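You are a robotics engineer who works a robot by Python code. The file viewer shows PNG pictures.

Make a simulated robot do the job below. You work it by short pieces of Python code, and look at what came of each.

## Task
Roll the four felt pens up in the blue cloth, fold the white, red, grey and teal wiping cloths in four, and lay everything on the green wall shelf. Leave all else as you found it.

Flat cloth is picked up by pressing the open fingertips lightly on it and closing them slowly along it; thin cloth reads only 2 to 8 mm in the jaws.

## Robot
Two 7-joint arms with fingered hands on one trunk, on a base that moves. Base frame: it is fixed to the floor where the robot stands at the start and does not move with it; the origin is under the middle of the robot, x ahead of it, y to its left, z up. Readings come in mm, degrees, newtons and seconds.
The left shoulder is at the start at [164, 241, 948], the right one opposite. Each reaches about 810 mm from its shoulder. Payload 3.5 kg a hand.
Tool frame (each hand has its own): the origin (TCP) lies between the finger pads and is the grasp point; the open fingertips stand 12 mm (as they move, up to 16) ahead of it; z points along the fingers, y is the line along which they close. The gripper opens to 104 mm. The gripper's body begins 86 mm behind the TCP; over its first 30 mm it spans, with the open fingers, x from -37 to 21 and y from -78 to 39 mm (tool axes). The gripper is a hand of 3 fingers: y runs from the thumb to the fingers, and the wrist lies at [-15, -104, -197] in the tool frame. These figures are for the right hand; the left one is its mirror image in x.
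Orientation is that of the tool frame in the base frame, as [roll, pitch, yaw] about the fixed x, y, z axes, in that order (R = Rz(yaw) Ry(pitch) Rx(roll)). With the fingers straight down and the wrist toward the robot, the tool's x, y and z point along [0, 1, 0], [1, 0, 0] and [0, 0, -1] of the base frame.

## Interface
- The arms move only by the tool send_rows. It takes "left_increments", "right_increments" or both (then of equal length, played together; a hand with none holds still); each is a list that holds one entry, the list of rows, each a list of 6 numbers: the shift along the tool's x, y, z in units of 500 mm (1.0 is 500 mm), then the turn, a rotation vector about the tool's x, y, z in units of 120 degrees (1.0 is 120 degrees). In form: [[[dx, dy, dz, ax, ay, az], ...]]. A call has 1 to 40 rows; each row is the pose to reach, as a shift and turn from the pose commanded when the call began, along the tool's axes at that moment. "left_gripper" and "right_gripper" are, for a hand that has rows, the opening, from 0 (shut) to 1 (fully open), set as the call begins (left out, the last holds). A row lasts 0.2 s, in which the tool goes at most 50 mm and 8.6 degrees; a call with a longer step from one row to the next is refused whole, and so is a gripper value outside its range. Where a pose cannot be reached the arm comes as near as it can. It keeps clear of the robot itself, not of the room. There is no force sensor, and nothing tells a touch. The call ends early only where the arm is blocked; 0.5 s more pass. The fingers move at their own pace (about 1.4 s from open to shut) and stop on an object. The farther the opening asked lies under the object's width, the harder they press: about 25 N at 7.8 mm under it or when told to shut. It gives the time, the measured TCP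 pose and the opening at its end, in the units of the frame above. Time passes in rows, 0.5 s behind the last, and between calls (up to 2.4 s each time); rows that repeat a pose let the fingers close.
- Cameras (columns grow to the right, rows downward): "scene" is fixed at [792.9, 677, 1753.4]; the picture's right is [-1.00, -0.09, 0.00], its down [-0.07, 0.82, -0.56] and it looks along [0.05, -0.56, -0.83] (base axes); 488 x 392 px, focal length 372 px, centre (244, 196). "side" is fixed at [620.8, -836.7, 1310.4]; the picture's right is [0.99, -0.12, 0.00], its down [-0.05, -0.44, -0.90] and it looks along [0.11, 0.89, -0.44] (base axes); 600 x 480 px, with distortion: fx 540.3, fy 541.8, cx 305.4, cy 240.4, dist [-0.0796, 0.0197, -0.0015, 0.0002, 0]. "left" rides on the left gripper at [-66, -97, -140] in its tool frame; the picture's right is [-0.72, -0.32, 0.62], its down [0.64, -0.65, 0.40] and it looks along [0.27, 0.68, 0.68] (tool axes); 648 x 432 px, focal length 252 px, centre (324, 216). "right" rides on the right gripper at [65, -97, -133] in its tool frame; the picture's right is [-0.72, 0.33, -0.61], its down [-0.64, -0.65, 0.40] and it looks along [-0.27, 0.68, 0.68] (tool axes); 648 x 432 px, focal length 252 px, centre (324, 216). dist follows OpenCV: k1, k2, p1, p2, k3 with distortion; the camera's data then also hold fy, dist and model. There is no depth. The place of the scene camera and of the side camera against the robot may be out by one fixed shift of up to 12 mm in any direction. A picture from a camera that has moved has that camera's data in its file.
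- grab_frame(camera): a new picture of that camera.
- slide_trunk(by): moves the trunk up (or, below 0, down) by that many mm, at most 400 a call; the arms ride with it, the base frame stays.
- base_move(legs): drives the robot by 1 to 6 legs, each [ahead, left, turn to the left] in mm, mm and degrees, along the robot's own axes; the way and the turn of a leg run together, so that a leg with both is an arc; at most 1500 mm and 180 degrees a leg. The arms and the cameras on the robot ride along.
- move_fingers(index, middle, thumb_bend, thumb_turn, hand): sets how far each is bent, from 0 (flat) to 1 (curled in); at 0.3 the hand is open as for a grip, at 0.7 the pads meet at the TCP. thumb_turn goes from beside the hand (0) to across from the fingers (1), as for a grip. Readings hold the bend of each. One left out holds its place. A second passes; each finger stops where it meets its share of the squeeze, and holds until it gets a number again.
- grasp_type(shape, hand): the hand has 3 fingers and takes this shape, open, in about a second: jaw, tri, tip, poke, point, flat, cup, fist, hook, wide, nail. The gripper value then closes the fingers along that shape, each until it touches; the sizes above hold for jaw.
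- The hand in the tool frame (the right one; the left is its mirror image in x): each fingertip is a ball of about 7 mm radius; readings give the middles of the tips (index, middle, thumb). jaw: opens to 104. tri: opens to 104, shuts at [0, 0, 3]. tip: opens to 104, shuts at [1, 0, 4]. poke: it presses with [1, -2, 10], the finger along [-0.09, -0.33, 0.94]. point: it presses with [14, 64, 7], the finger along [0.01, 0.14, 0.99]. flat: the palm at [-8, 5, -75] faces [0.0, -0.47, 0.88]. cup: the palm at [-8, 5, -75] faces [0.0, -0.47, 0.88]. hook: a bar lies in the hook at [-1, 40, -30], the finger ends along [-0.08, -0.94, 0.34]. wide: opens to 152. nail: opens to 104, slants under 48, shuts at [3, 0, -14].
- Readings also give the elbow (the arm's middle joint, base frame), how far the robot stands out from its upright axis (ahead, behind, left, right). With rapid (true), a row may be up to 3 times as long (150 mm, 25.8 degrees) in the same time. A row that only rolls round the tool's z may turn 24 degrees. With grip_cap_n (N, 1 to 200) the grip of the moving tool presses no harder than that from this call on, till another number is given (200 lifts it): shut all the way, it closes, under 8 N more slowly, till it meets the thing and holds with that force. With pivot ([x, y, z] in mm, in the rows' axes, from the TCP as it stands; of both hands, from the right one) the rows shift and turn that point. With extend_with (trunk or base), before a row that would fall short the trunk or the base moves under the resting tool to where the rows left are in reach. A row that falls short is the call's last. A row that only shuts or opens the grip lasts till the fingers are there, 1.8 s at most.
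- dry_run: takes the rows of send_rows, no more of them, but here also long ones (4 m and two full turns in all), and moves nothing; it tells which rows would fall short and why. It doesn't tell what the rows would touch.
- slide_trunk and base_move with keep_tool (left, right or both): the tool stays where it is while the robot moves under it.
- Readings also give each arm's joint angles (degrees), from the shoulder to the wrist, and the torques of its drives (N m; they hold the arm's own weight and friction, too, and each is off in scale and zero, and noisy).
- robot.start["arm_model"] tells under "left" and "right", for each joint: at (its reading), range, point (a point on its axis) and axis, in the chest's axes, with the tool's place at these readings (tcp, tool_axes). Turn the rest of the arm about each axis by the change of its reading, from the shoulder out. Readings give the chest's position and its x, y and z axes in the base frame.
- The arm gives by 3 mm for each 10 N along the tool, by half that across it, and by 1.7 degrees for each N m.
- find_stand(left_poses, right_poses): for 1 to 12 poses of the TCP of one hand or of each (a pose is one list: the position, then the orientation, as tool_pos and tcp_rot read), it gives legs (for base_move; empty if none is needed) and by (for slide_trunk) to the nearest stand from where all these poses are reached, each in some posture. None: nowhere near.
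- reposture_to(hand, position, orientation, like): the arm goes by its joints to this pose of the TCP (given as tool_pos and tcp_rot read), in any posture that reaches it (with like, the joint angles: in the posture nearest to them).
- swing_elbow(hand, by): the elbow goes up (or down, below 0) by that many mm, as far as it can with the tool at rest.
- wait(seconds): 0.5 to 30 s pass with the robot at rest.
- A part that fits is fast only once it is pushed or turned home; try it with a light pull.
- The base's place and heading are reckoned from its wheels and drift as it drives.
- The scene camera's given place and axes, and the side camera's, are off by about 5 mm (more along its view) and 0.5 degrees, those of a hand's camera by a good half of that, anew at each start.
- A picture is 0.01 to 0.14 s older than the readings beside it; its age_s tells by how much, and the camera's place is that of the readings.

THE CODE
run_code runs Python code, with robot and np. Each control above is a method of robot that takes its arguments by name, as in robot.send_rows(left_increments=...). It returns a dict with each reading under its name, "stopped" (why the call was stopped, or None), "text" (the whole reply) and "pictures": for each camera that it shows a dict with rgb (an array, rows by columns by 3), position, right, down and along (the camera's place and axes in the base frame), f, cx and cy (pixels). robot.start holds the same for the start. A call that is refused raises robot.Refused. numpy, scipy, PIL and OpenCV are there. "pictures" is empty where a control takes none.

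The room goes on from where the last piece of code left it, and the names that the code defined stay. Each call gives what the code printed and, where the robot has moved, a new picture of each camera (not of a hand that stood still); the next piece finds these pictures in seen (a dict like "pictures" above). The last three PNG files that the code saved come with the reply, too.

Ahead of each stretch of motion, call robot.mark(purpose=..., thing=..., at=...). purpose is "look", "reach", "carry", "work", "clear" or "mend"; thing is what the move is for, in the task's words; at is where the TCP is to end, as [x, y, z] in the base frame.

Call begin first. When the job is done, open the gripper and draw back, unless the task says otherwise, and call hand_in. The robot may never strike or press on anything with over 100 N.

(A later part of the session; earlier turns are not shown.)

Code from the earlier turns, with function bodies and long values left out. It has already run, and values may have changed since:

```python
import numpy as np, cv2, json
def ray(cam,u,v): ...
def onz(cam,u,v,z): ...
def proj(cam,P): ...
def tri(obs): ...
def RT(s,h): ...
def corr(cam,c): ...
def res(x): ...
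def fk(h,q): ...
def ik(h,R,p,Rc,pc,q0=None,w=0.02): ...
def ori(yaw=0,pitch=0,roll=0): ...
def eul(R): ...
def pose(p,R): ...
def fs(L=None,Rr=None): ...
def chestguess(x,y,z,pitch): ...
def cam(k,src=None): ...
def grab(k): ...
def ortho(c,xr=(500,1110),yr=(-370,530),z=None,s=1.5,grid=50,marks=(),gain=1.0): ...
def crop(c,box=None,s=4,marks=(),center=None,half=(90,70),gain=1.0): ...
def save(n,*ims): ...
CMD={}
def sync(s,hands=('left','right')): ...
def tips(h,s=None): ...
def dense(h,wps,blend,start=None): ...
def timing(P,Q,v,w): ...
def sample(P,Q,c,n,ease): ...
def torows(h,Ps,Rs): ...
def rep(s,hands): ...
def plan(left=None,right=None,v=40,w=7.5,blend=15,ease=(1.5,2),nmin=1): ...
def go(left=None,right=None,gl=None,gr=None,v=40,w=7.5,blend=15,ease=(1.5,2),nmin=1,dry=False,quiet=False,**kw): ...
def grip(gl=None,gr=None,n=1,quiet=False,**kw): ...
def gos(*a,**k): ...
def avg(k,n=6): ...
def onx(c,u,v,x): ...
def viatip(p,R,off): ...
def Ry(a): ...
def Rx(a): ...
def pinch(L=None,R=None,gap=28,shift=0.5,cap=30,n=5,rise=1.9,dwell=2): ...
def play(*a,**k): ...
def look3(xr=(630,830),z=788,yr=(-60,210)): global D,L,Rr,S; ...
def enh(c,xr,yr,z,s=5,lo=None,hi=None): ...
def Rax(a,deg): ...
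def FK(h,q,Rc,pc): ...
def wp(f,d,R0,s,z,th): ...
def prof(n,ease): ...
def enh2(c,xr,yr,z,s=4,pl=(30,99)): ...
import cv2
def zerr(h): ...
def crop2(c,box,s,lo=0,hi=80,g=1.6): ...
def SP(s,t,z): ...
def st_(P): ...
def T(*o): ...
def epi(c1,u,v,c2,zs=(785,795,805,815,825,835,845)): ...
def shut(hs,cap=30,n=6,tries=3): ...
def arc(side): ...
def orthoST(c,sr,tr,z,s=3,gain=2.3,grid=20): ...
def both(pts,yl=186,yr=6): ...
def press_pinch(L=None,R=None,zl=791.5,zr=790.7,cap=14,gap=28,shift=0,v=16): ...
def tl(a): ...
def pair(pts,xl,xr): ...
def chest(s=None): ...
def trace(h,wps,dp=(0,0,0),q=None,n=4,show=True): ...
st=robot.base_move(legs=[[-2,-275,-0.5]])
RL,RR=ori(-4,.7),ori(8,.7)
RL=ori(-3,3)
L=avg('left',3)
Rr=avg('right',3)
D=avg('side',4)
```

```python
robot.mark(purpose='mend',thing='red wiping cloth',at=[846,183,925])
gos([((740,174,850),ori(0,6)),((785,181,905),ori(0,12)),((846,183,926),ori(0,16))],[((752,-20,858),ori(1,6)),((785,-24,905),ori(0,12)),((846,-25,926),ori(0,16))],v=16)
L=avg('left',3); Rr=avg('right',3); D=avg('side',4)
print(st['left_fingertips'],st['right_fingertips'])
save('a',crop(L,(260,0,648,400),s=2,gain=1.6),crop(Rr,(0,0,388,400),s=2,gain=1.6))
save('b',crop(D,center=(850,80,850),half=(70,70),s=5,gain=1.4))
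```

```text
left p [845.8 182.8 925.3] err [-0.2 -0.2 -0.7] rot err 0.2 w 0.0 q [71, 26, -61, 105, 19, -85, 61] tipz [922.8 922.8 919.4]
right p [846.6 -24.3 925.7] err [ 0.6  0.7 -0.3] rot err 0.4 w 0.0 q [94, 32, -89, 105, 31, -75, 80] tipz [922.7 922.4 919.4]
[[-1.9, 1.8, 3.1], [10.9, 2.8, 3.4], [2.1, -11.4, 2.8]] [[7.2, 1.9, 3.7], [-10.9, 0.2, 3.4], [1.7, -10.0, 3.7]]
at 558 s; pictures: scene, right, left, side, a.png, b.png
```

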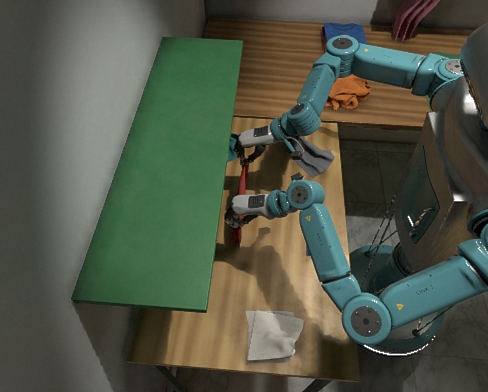

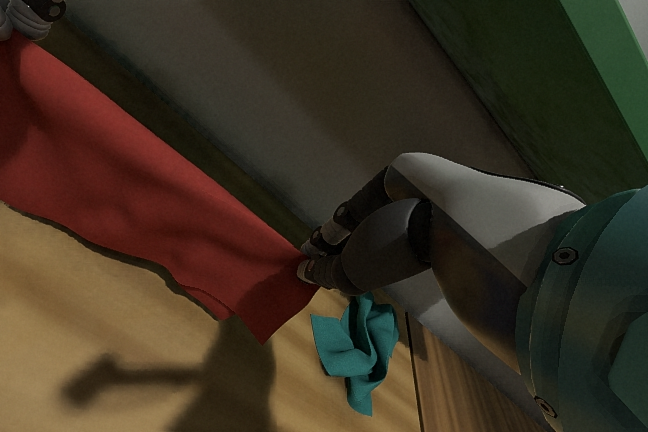

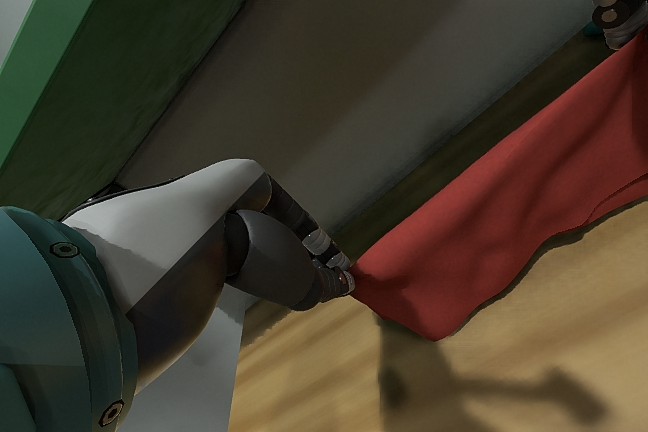

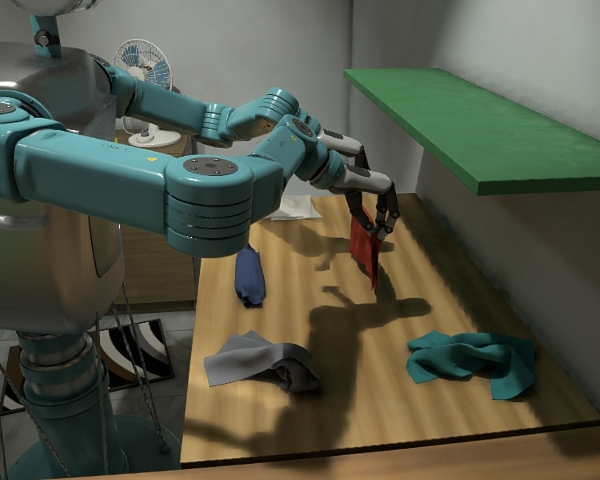

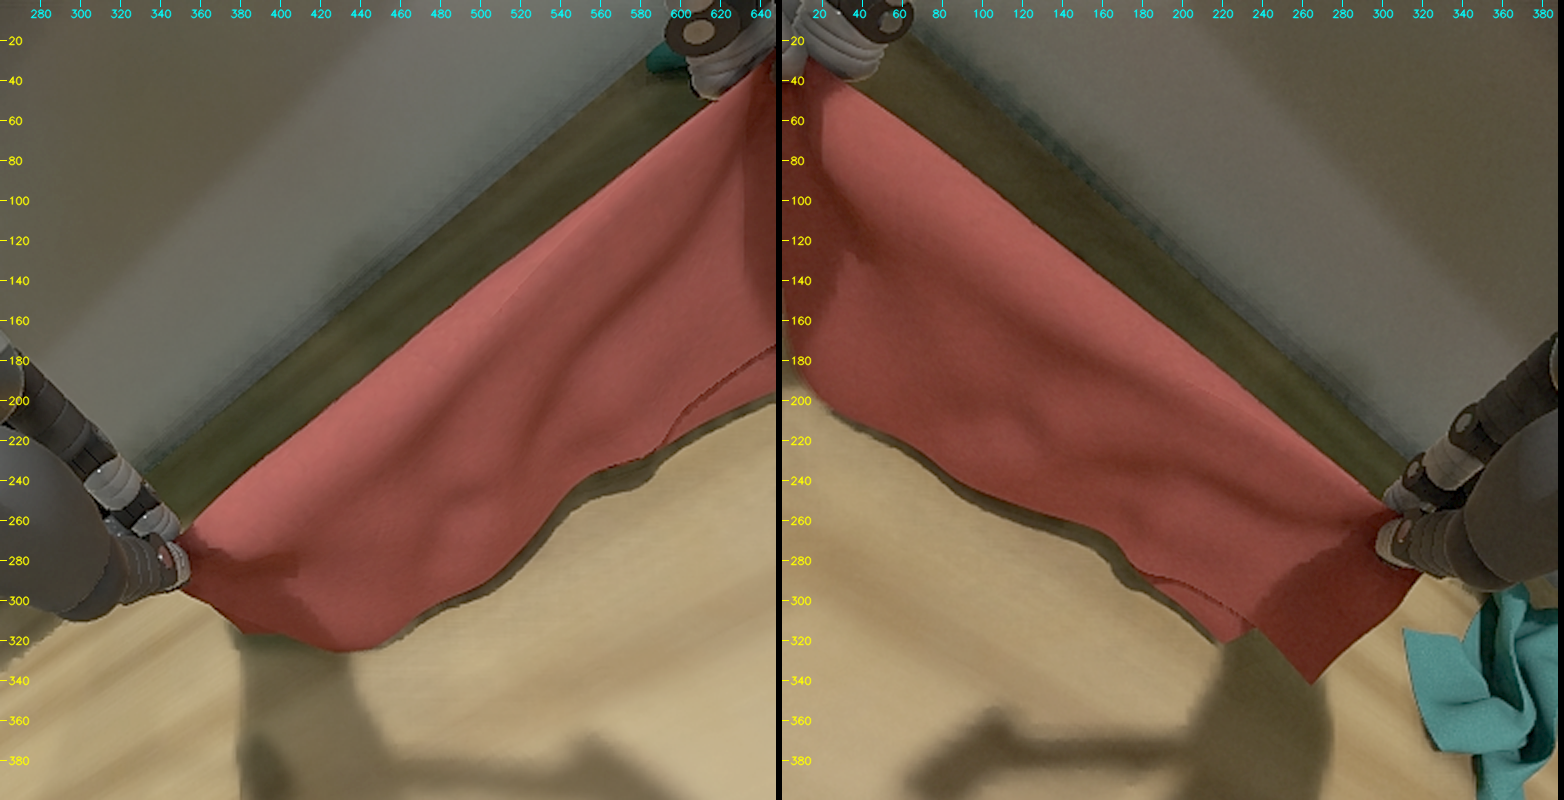

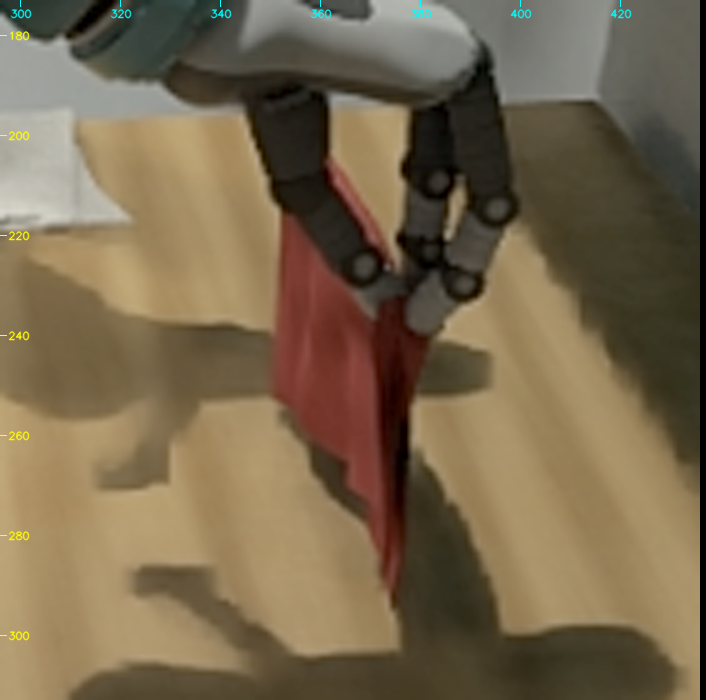

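```python
go([((846,186,928),ori(0,16))],[((846,-28,928),ori(0,16))],v=4,nmin=3)
L=avg('left',3); Rr=avg('right',3); D=avg('side',4)
print(st['left_fingertips'],st['right_fingertips'])
def orthox(c,x,yr,zr,s=3,gain=1.6):
    H=int((zr[1]-zr[0])*s);W=int((yr[1]-yr[0])*s)
    Z=zr[1]-(np.arange(H)+.5)/s;Y=yr[1]-(np.arange(W)+.5)/s
    ZZ,YY=np.meshgrid(Z,Y,indexing='ij');P=np.stack([np.full(ZZ.size,x),YY.ravel(),ZZ.ravel()],1)
    uv=proj(c,P)-.5
    im=cv2.remap(c['rgb'],uv[:,0].reshape(H,W).astype('f'),uv[:,1].reshape(H,W).astype('f'),cv2.INTER_CUBIC)
    im=(255*(im/255.)**(1/gain)).astype('uint8')
    for z in range(int(np.ceil(zr[0]/20))*20,int(zr[1])+1,20):
        cv2.line(im,(0,int((zr[1]-z)*s)),(12,int((zr[1]-z)*s)),(255,255,0),1);cv2.putText(im,str(z),(14,int((zr[1]-z)*s)+4),0,.45,(255,255,0),1,cv2.LINE_AA)
    for y in range(int(np.ceil(yr[0]/20))*20,int(yr[1])+1,20):
        cv2.line(im,(int((yr[1]-y)*s),H-12),(int((yr[1]-y)*s),H),(0,255,255),1);cv2.putText(im,str(y),(int((yr[1]-y)*s)-10,H-16),0,.45,(0,255,255),1,cv2.LINE_AA)
    return im
save('a',np.vstack([orthox(L,846,(-70,230),(770,945)),orthox(Rr,846,(-70,230),(770,945))]))
```

```text
left p [845.4 185.7 927. ] err [-0.6 -0.3 -1. ] rot err 0.3 w 0.0 q [71, 27, -60, 105, 19, -85, 60] tipz [924.5 924.5 921.1]
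right p [846.6 -26.6 927.7] err [ 0.6  1.4 -0.3] rot err 0.4 w 0.0 q [94, 33, -89, 105, 32, -75, 80] tipz [924.7 924.4 921.4]
[[-1.9, 1.8, 3.1], [10.9, 2.8, 3.4], [2.1, -11.4, 2.8]] [[7.2, 1.9, 3.7], [-10.9, 0.2, 3.4], [1.7, -10.0, 3.7]]
at 561 s; pictures: scene, side, a.png
```

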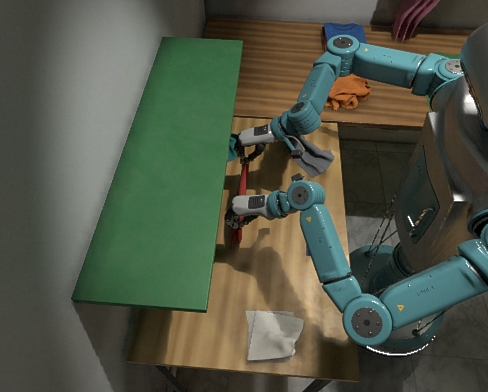

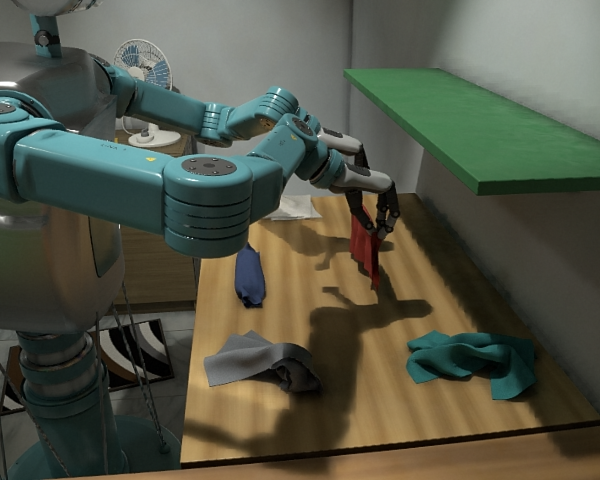

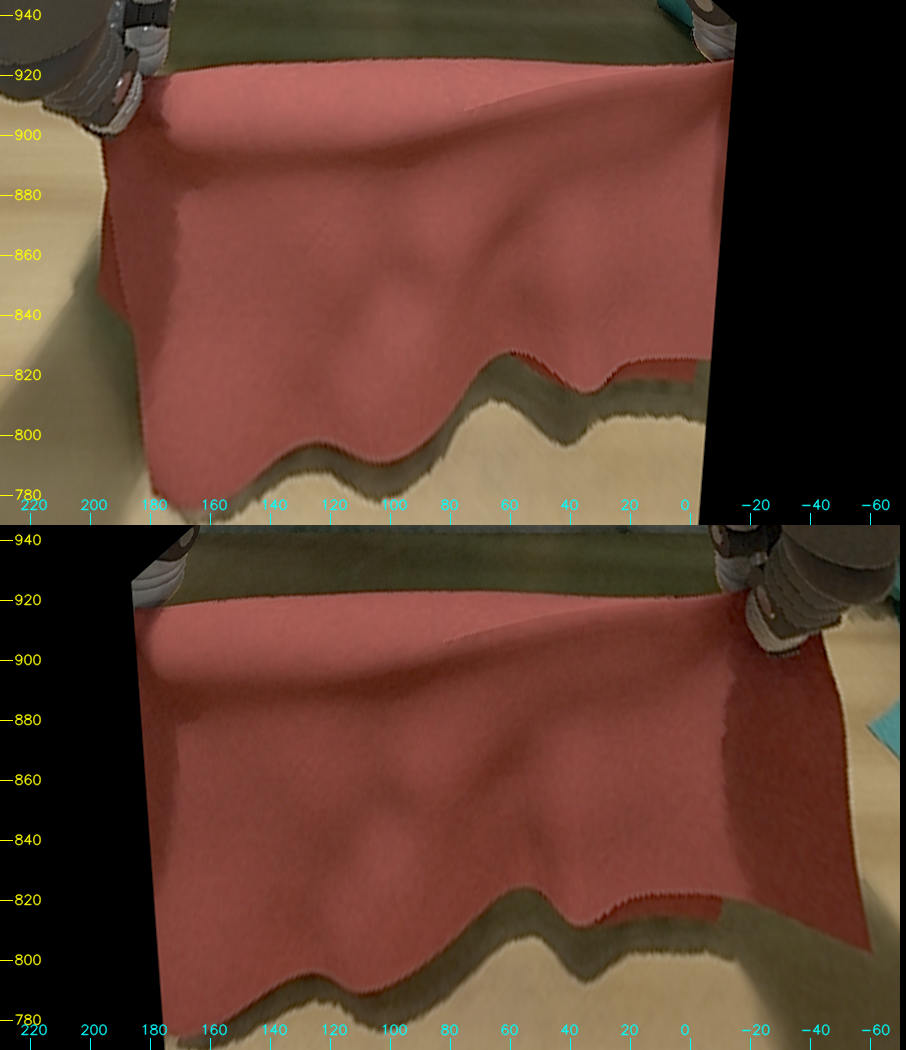

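```python
robot.mark(purpose='mend',thing='red wiping cloth',at=[710,185,801])
a,b=both([(829,912,ori(0,17)),(785,868,ori(0,18)),(740,824,ori(0,20)),(710,802,ori(0,20))],185,-27.5)
gos(a,b,v=16)
S=avg('scene',4); D=avg('side',4); L=avg('left',3); Rr=avg('right',3)
print(st['left_fingertips'],st['right_fingertips'],zerr('left'),zerr('right'))
save('a',ortho(L,(640,900),(-80,240),z=783,s=2.5,grid=20,gain=1.8),ortho(Rr,(640,900),(-80,240),z=783,s=2.5,grid=20,gain=1.8))
save('b',crop2(D,(270,225,375,325),7,0,220,1.6),ortho(S,(640,900),(-80,240),z=783,s=2.5,grid=20,gain=1.8))
```

```text
left p [709.9 185.2 801.1] err [-0.1  0.2 -0.9] rot err 0.4 w 0.0 q [49, 35, -75, 126, -10, -87, 78] tipz [798.8 798.8 794.6]
right p [710.6 -26.6 801.6] err [ 0.6  0.9 -0.4] rot err 0.3 w 0.0 q [75, 36, -103, 126, 0, -89, 100] tipz [798.8 798.5 794.7]
[[-1.9, 1.8, 3.1], [10.9, 2.8, 3.4], [2.1, -11.4, 2.8]] [[7.2, 1.9, 3.7], [-10.9, 0.2, 3.4], [1.7, -10.0, 3.7]] -0.8999999999998636 -0.3999999999998636
at 564 s; pictures: scene, right, left, side, a.png, b.png
```

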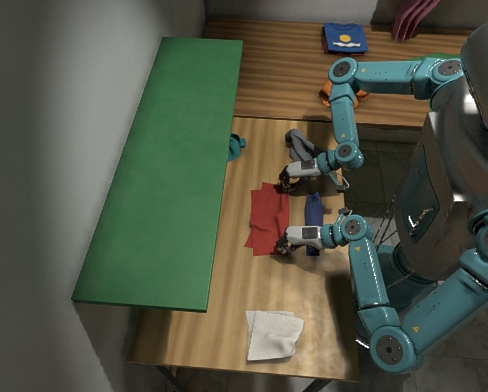

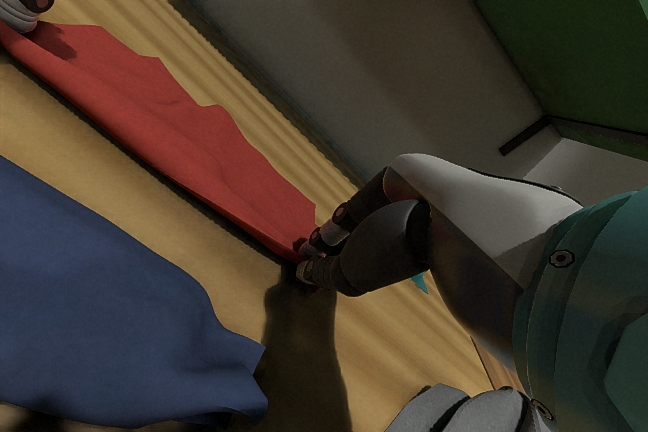

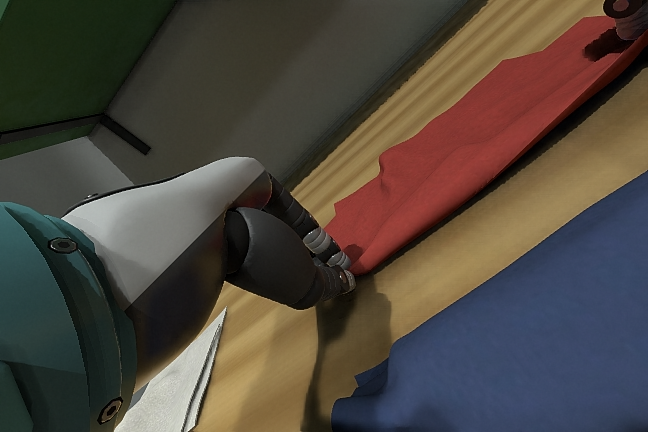

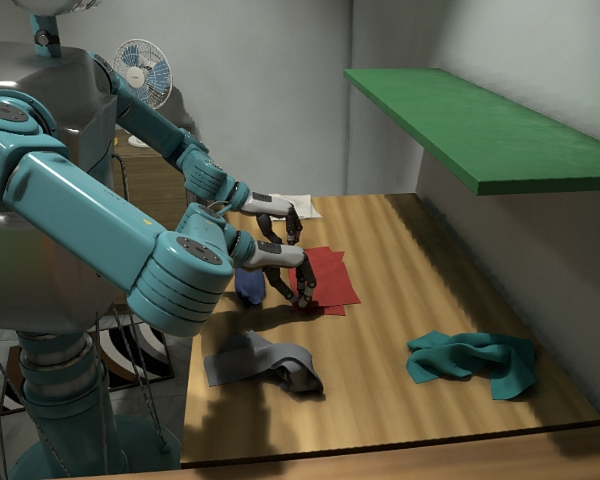

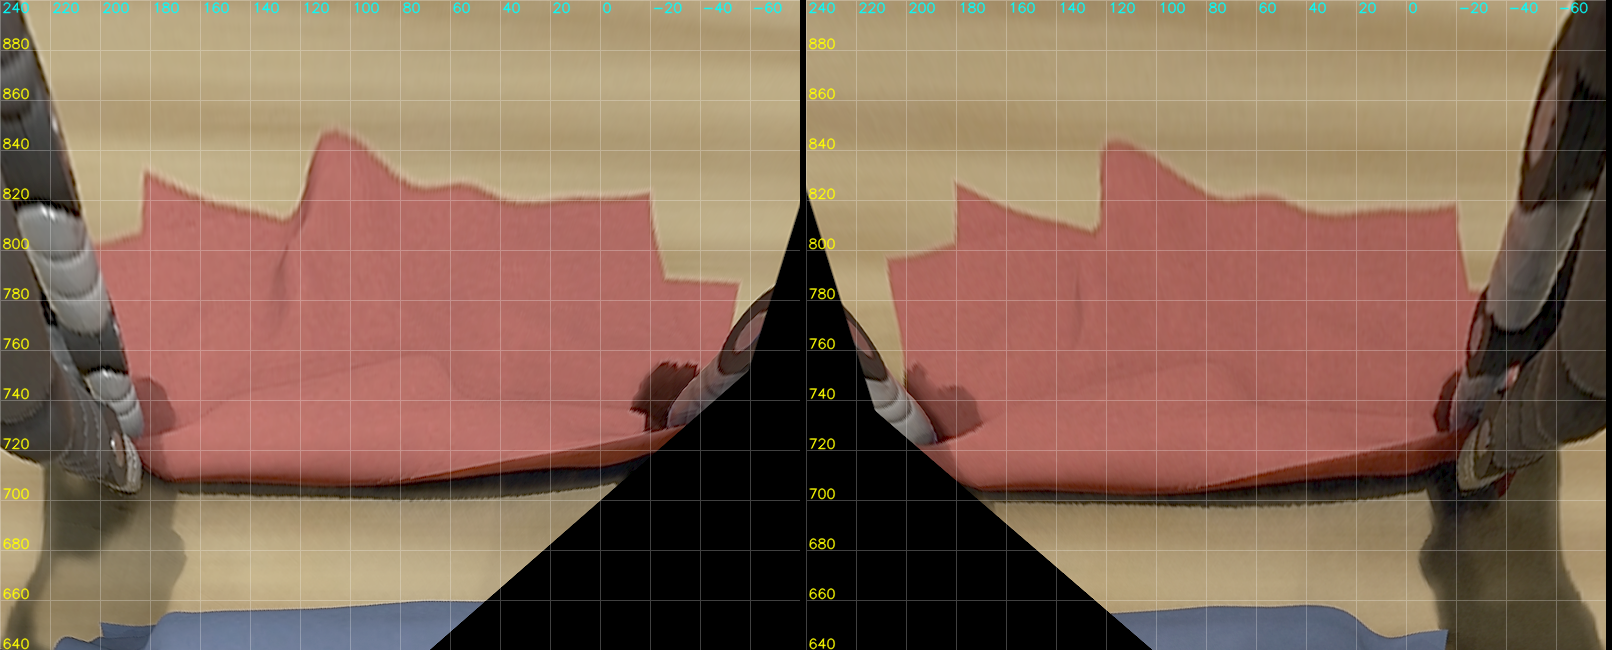

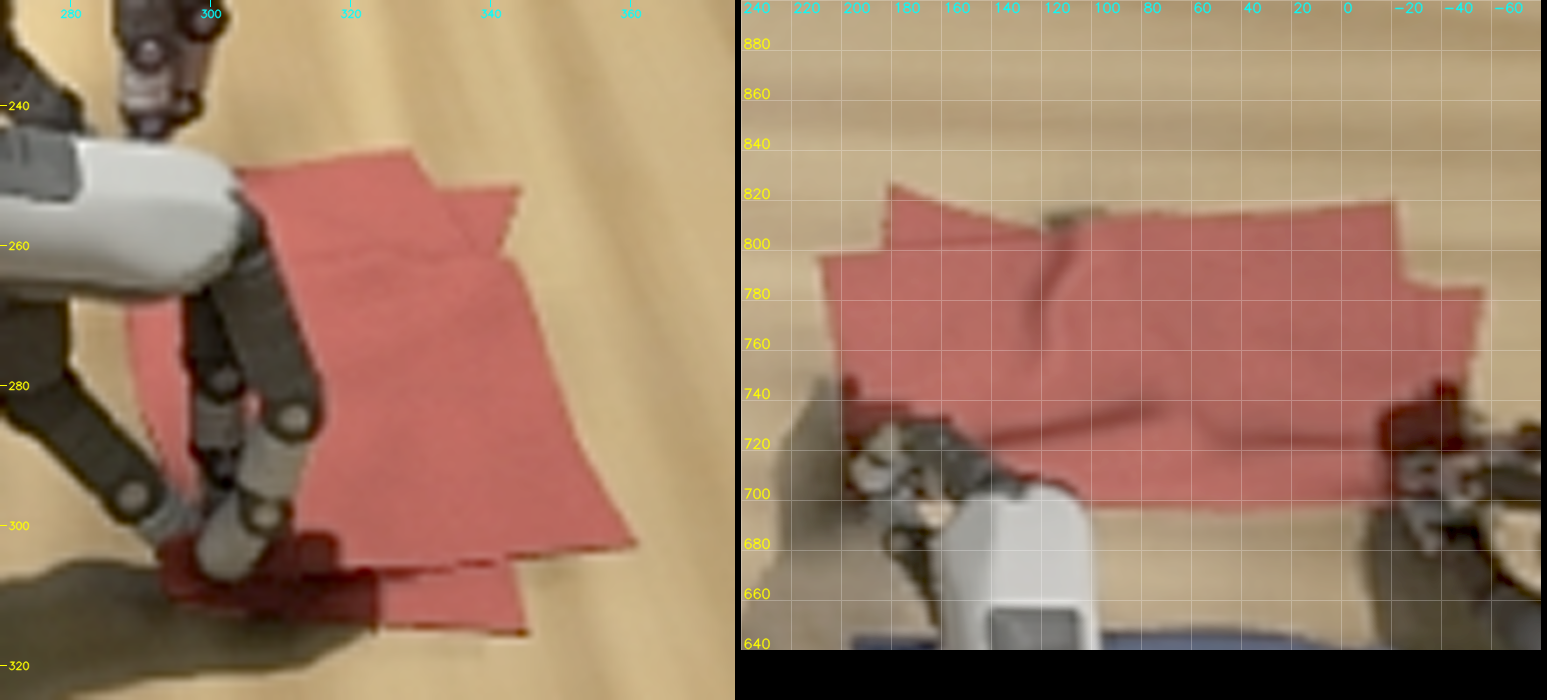

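```python
robot.mark(purpose='mend',thing='red wiping cloth (top corners)',at=[772,196,822])
grip(gl=28,gr=28,n=4,quiet=True)
gos([((710,187,826),ori(0,17)),((765,197,824),ori(0,3))],[((710,-29,828),ori(0,17)),((788,-8,826),ori(0,3))],v=25,blend=12)
S=avg('scene',4); D=avg('side',4); L=avg('left',3); Rr=avg('right',3)
save('a',ortho(L,(660,880),(-80,240),z=782,s=2.5,grid=20,gain=1.8),ortho(Rr,(660,880),(-80,240),z=782,s=2.5,grid=20,gain=1.8))
save('b',crop2(D,(270,225,375,325),7,0,220,1.6),ortho(S,(640,900),(-80,240),z=783,s=2.5,grid=20,gain=1.8))
```

```text
left p [764.5 197.  823.4] err [-0.5  0.  -0.6] rot err 0.3 w 28.0 q [60, 32, -63, 112, 22, -87, 64] tipz [820.3 820.7 819.6]
right p [788.4  -6.6 826.6] err [0.4 1.4 0.6] rot err 0.2 w 29.1 q [85, 30, -91, 104, 34, -77, 82] tipz [823.8 823.6 822.8]
at 567 s; pictures: scene, right, left, side, a.png, b.png
```

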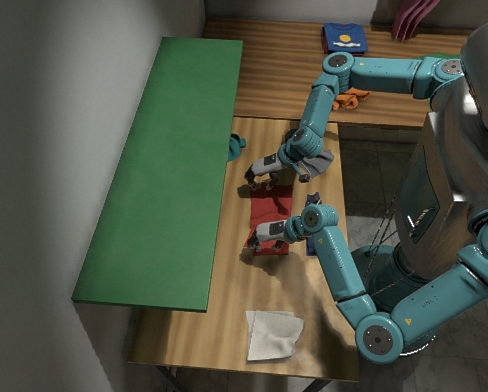

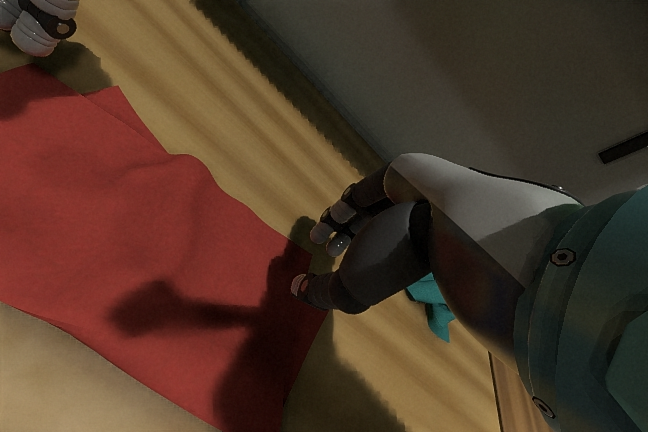

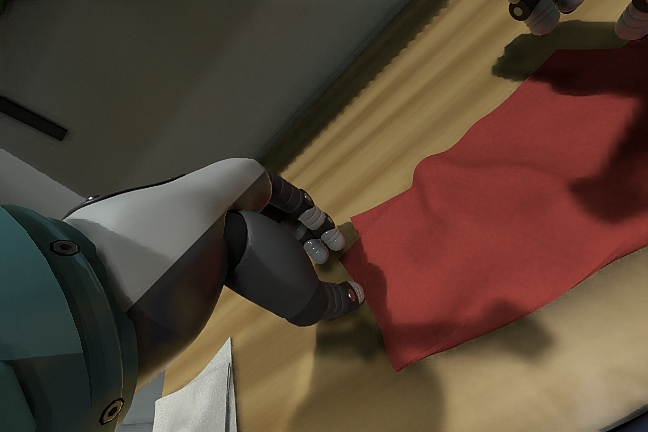

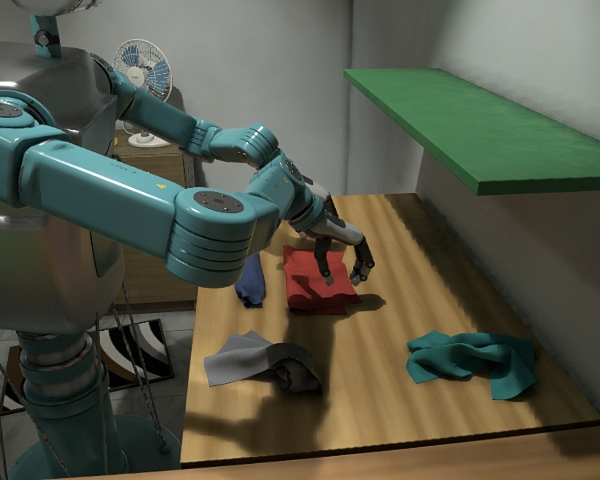

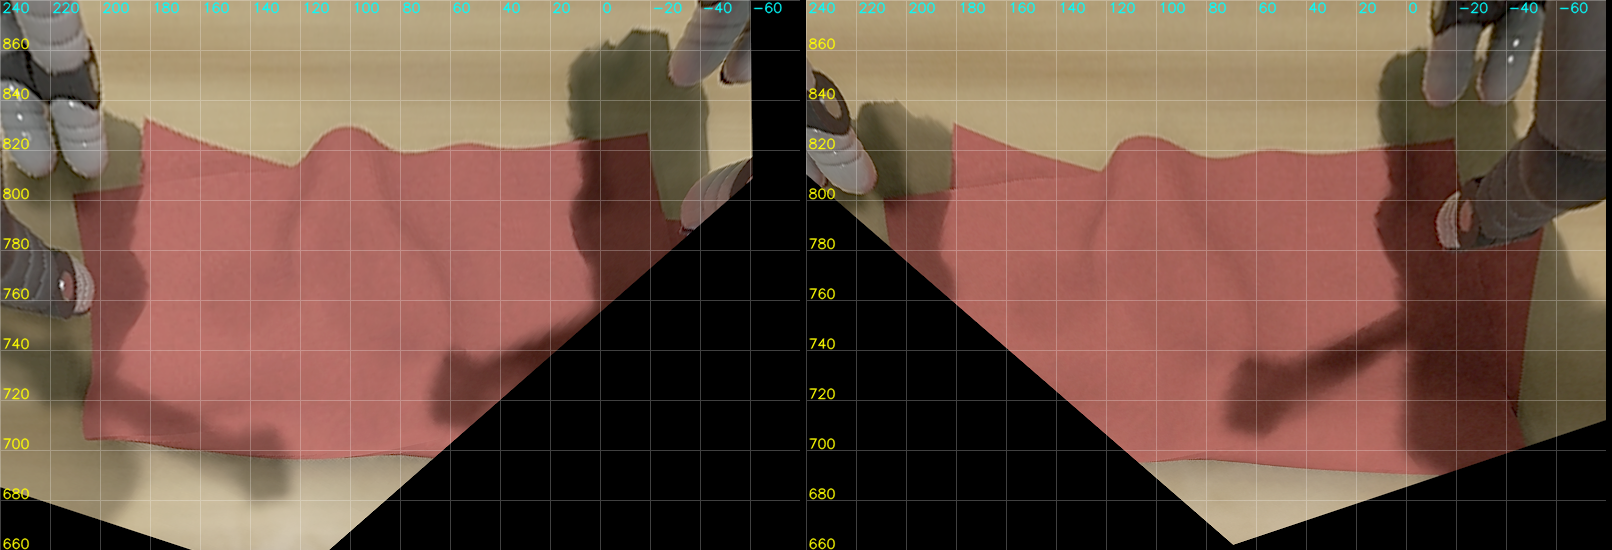

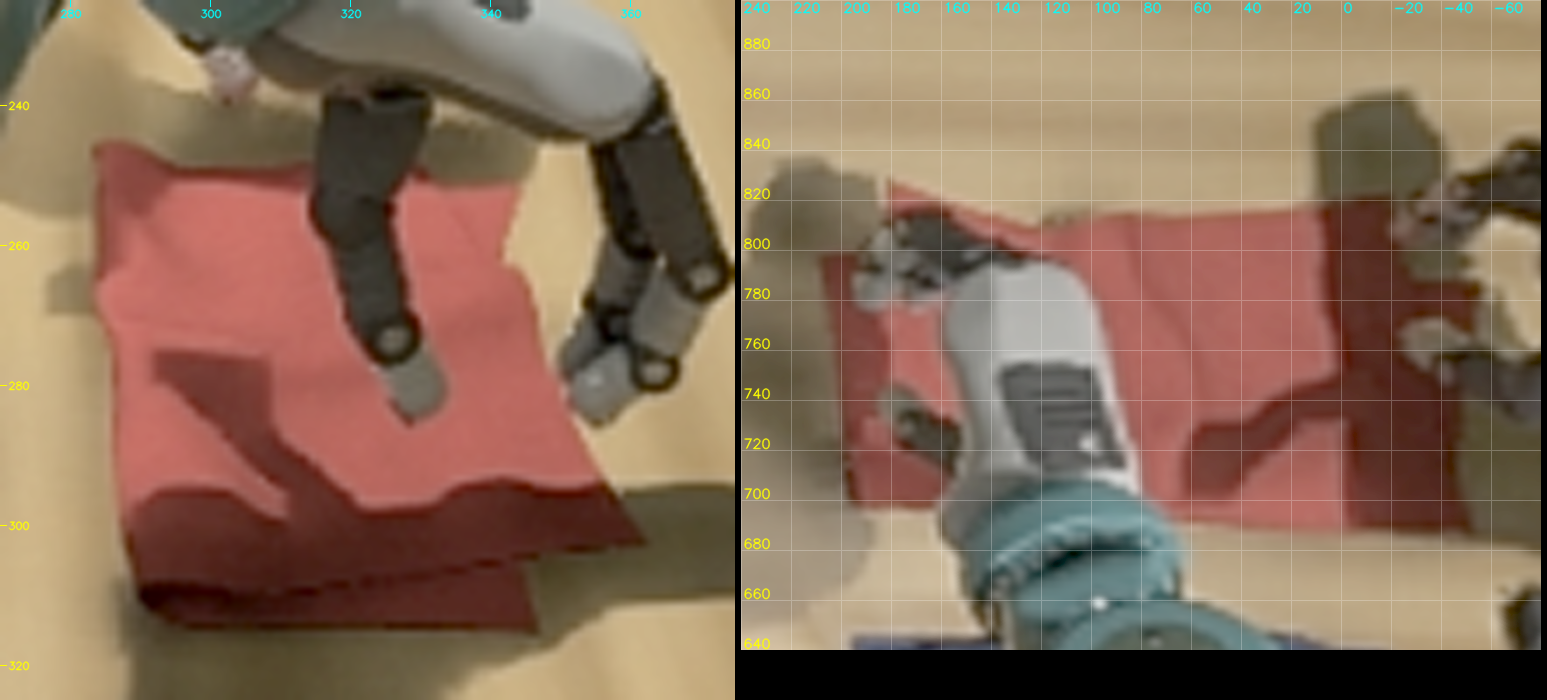

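```python
press_pinch(((775,196.5),ori(6,.7)),((798,-6),ori(8,0)),zl=791.2,zr=790.7,shift=-0.5)
pl,pr=CMD['left'][1],CMD['right'][1];print(pl,pr)
go([(pl+[-4,0,24],ori(4,.7))],[(pr+[-10,-1,26],ori(5,0))],v=8)
S=avg('scene',4); D=avg('side',4); L=avg('left',3); Rr=avg('right',3)
print(st['left_fingertips'],st['right_fingertips'])
save('a',crop(L,(260,130,560,400),s=2.6,gain=1.6),crop(Rr,(130,130,430,400),s=2.6,gain=1.6))
save('b',crop2(D,(270,225,375,325),7,0,220,1.6),ortho(S,(640,900),(-80,240),z=783,s=2.5,grid=20,gain=1.8))
```

```text
above [np.float64(-0.9), np.float64(-0.6)] [28.0, 29.1]
press [np.float64(2.7), np.float64(2.4)]
left w 0.0 tips [[-6.5, 2.2, 4.0], [10.8, 0.1, 4.7], [-0.2, -10.6, 4.1]] err [-0.5 -0.2  1.4]
right w 0.0 tips [[7.3, 0.8, 3.5], [-10.9, 2.4, 4.3], [0.6, -5.8, 2.4]] err [-0.   0.7  1. ]
[761.1 195.  793.1] [784.1  -7.9 792.6]
left p [756.8 194.9 816.4] err [-0.3 -0.1 -0.7] rot err 0.3 w 0.0 q [59, 30, -63, 111, 22, -91, 68] tipz [812.8 811.6 811.5]
right p [774.8  -8.1 818.2] err [ 0.7  0.8 -0.4] rot err 0.1 w 0.0 q [85, 31, -92, 105, 38, -73, 78] tipz [813.4 814.5 815.5]
[[-6.9, 3.5, 3.7], [10.8, 0.1, 4.7], [-0.3, -9.5, 4.8]] [[6.1, 3.5, 4.8], [-11.1, 2.0, 3.7], [-1.5, -4.4, 2.7]]
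at 573 s; pictures: scene, right, left, side, a.png, b.png
```

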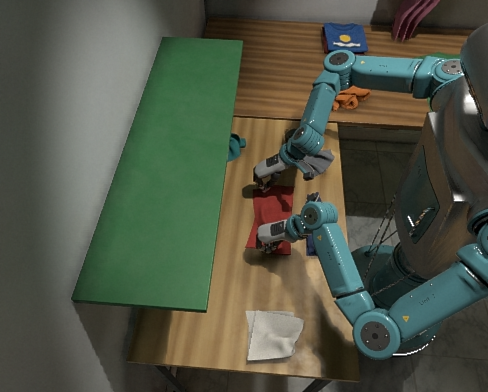

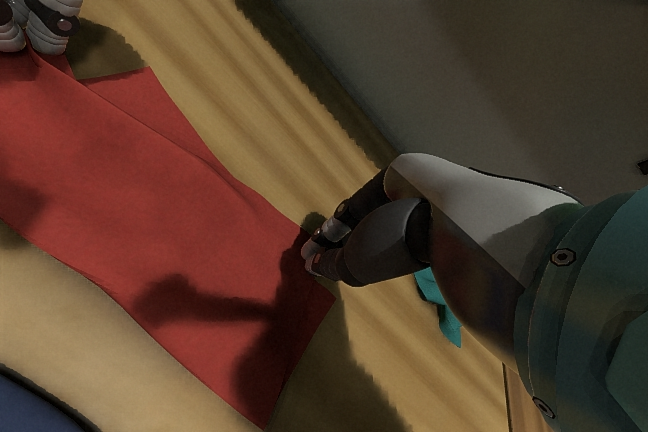

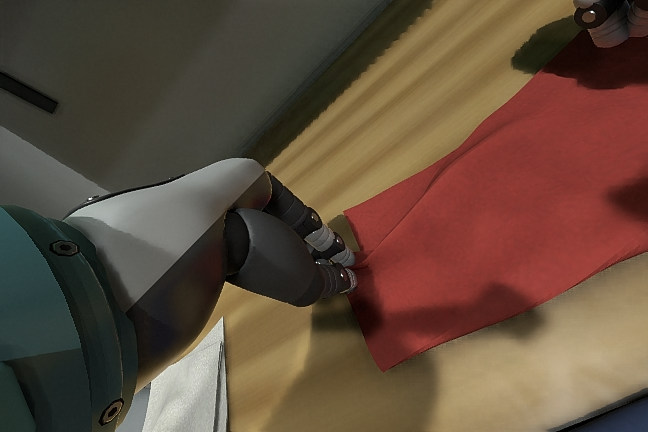

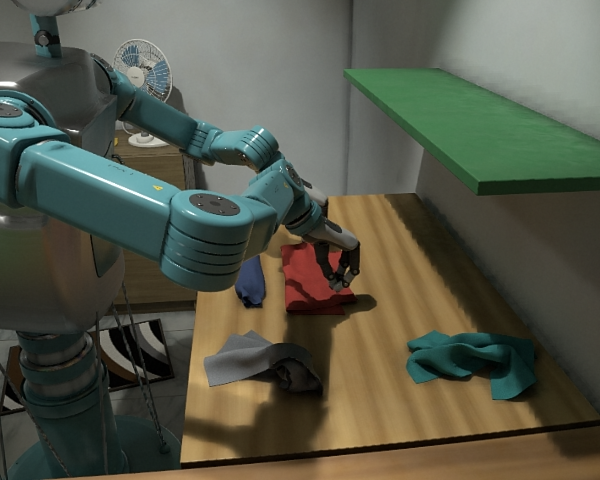

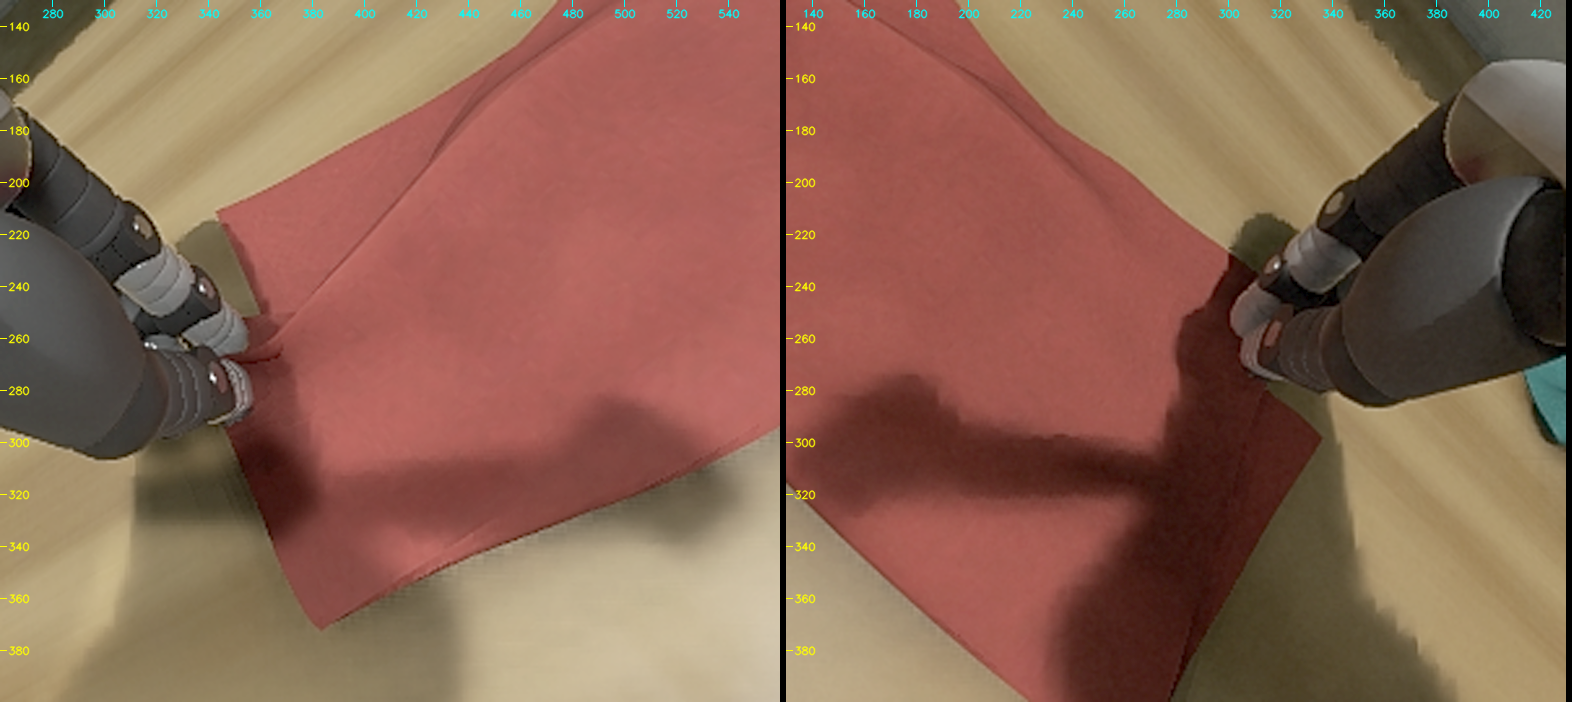

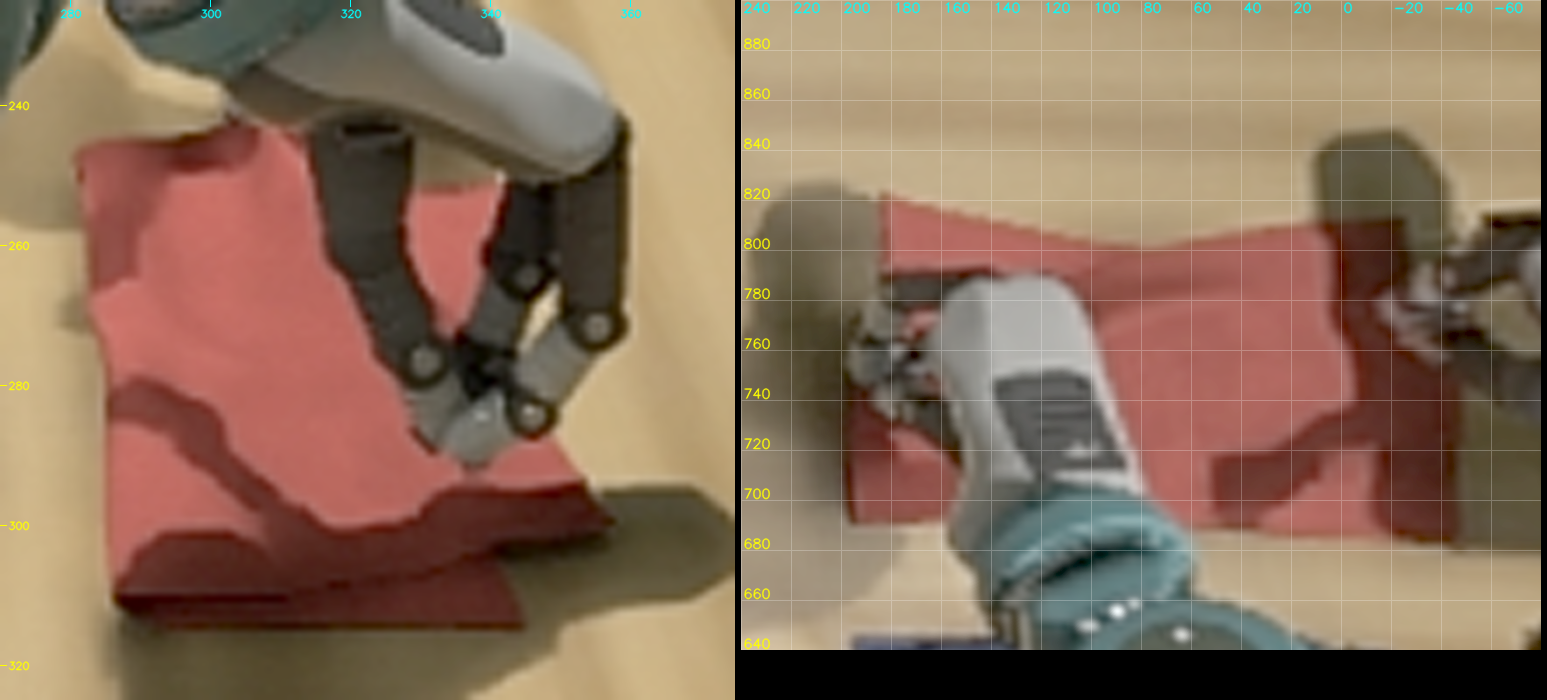

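```python
save('a',ortho(L,(660,880),(-80,240),z=782,s=2.5,grid=20,gain=1.8),ortho(Rr,(660,880),(-80,240),z=782,s=2.5,grid=20,gain=2.2))
print(onz(D,357.5,299.7,782),onz(D,344.3,314.5,782))
```

```text
[815.5 -12.5 782. ] [782.7 -57.2 782. ]
at 573 s; pictures: a.png
```

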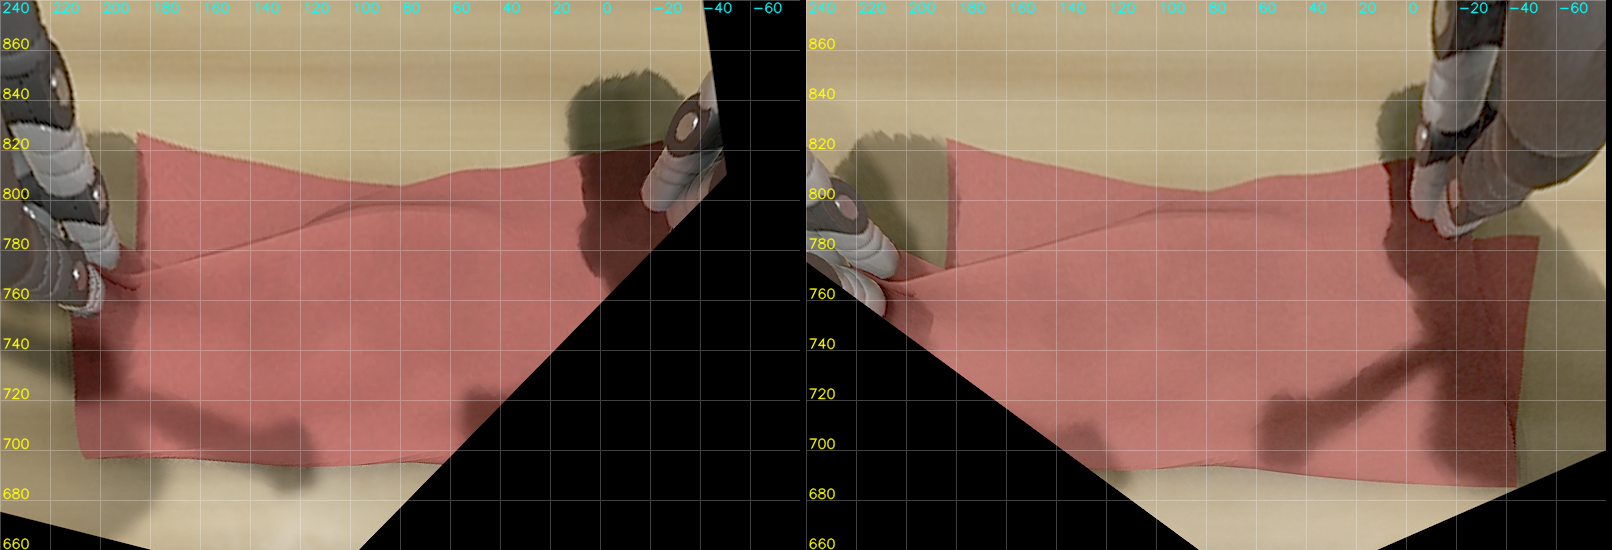

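```python
robot.mark(purpose='mend',thing='red wiping cloth (top right corner)',at=[788,-7,791])
RR=ori(7,2)
go(None,[((786,-7,814),RR)],gr=33,v=8,nmin=5,quiet=True)
press_pinch(None,((787.5,-7),RR),zr=790.4,gap=33,shift=-0.45)
pr=CMD['right'][1];print(pr)
go(None,[(pr+[-6,-2,22],ori(5,.7))],v=8)
S=avg('scene',4); D=avg('side',4); L=avg('left',3); Rr=avg('right',3)
print(st['left_fingertips'],st['right_fingertips'])
save('a',crop(L,(330,0,648,300),s=2.3,gain=1.6),crop(Rr,(130,130,430,400),s=2.6,gain=1.6))
save('b',crop2(D,(270,225,375,325),7,0,220,1.6),ortho(S,(640,900),(-80,240),z=783,s=2.5,grid=20,gain=1.8))
```

```text
above [np.float64(-0.2)] [30.2]
press [np.float64(3.3)]
right w 0.0 tips [[9.0, -1.9, 3.0], [-9.8, 2.0, 5.1], [-0.3, -5.3, 2.8]] err [1.4 1.2 2.1]
[772.8  -8.8 792.3]
right p [767.6  -9.9 814. ] err [ 0.8  0.9 -0.3] rot err 0.4 w 0.0 q [83, 32, -92, 108, 35, -74, 79] tipz [810.4 809.6 811.6]
[[-6.9, 3.5, 3.7], [10.8, 0.1, 4.7], [-0.3, -9.5, 4.8]] [[5.8, 3.4, 3.7], [-11.1, 3.4, 4.5], [-1.0, -4.9, 2.3]]
at 581 s; pictures: scene, right, side, a.png, b.png
```

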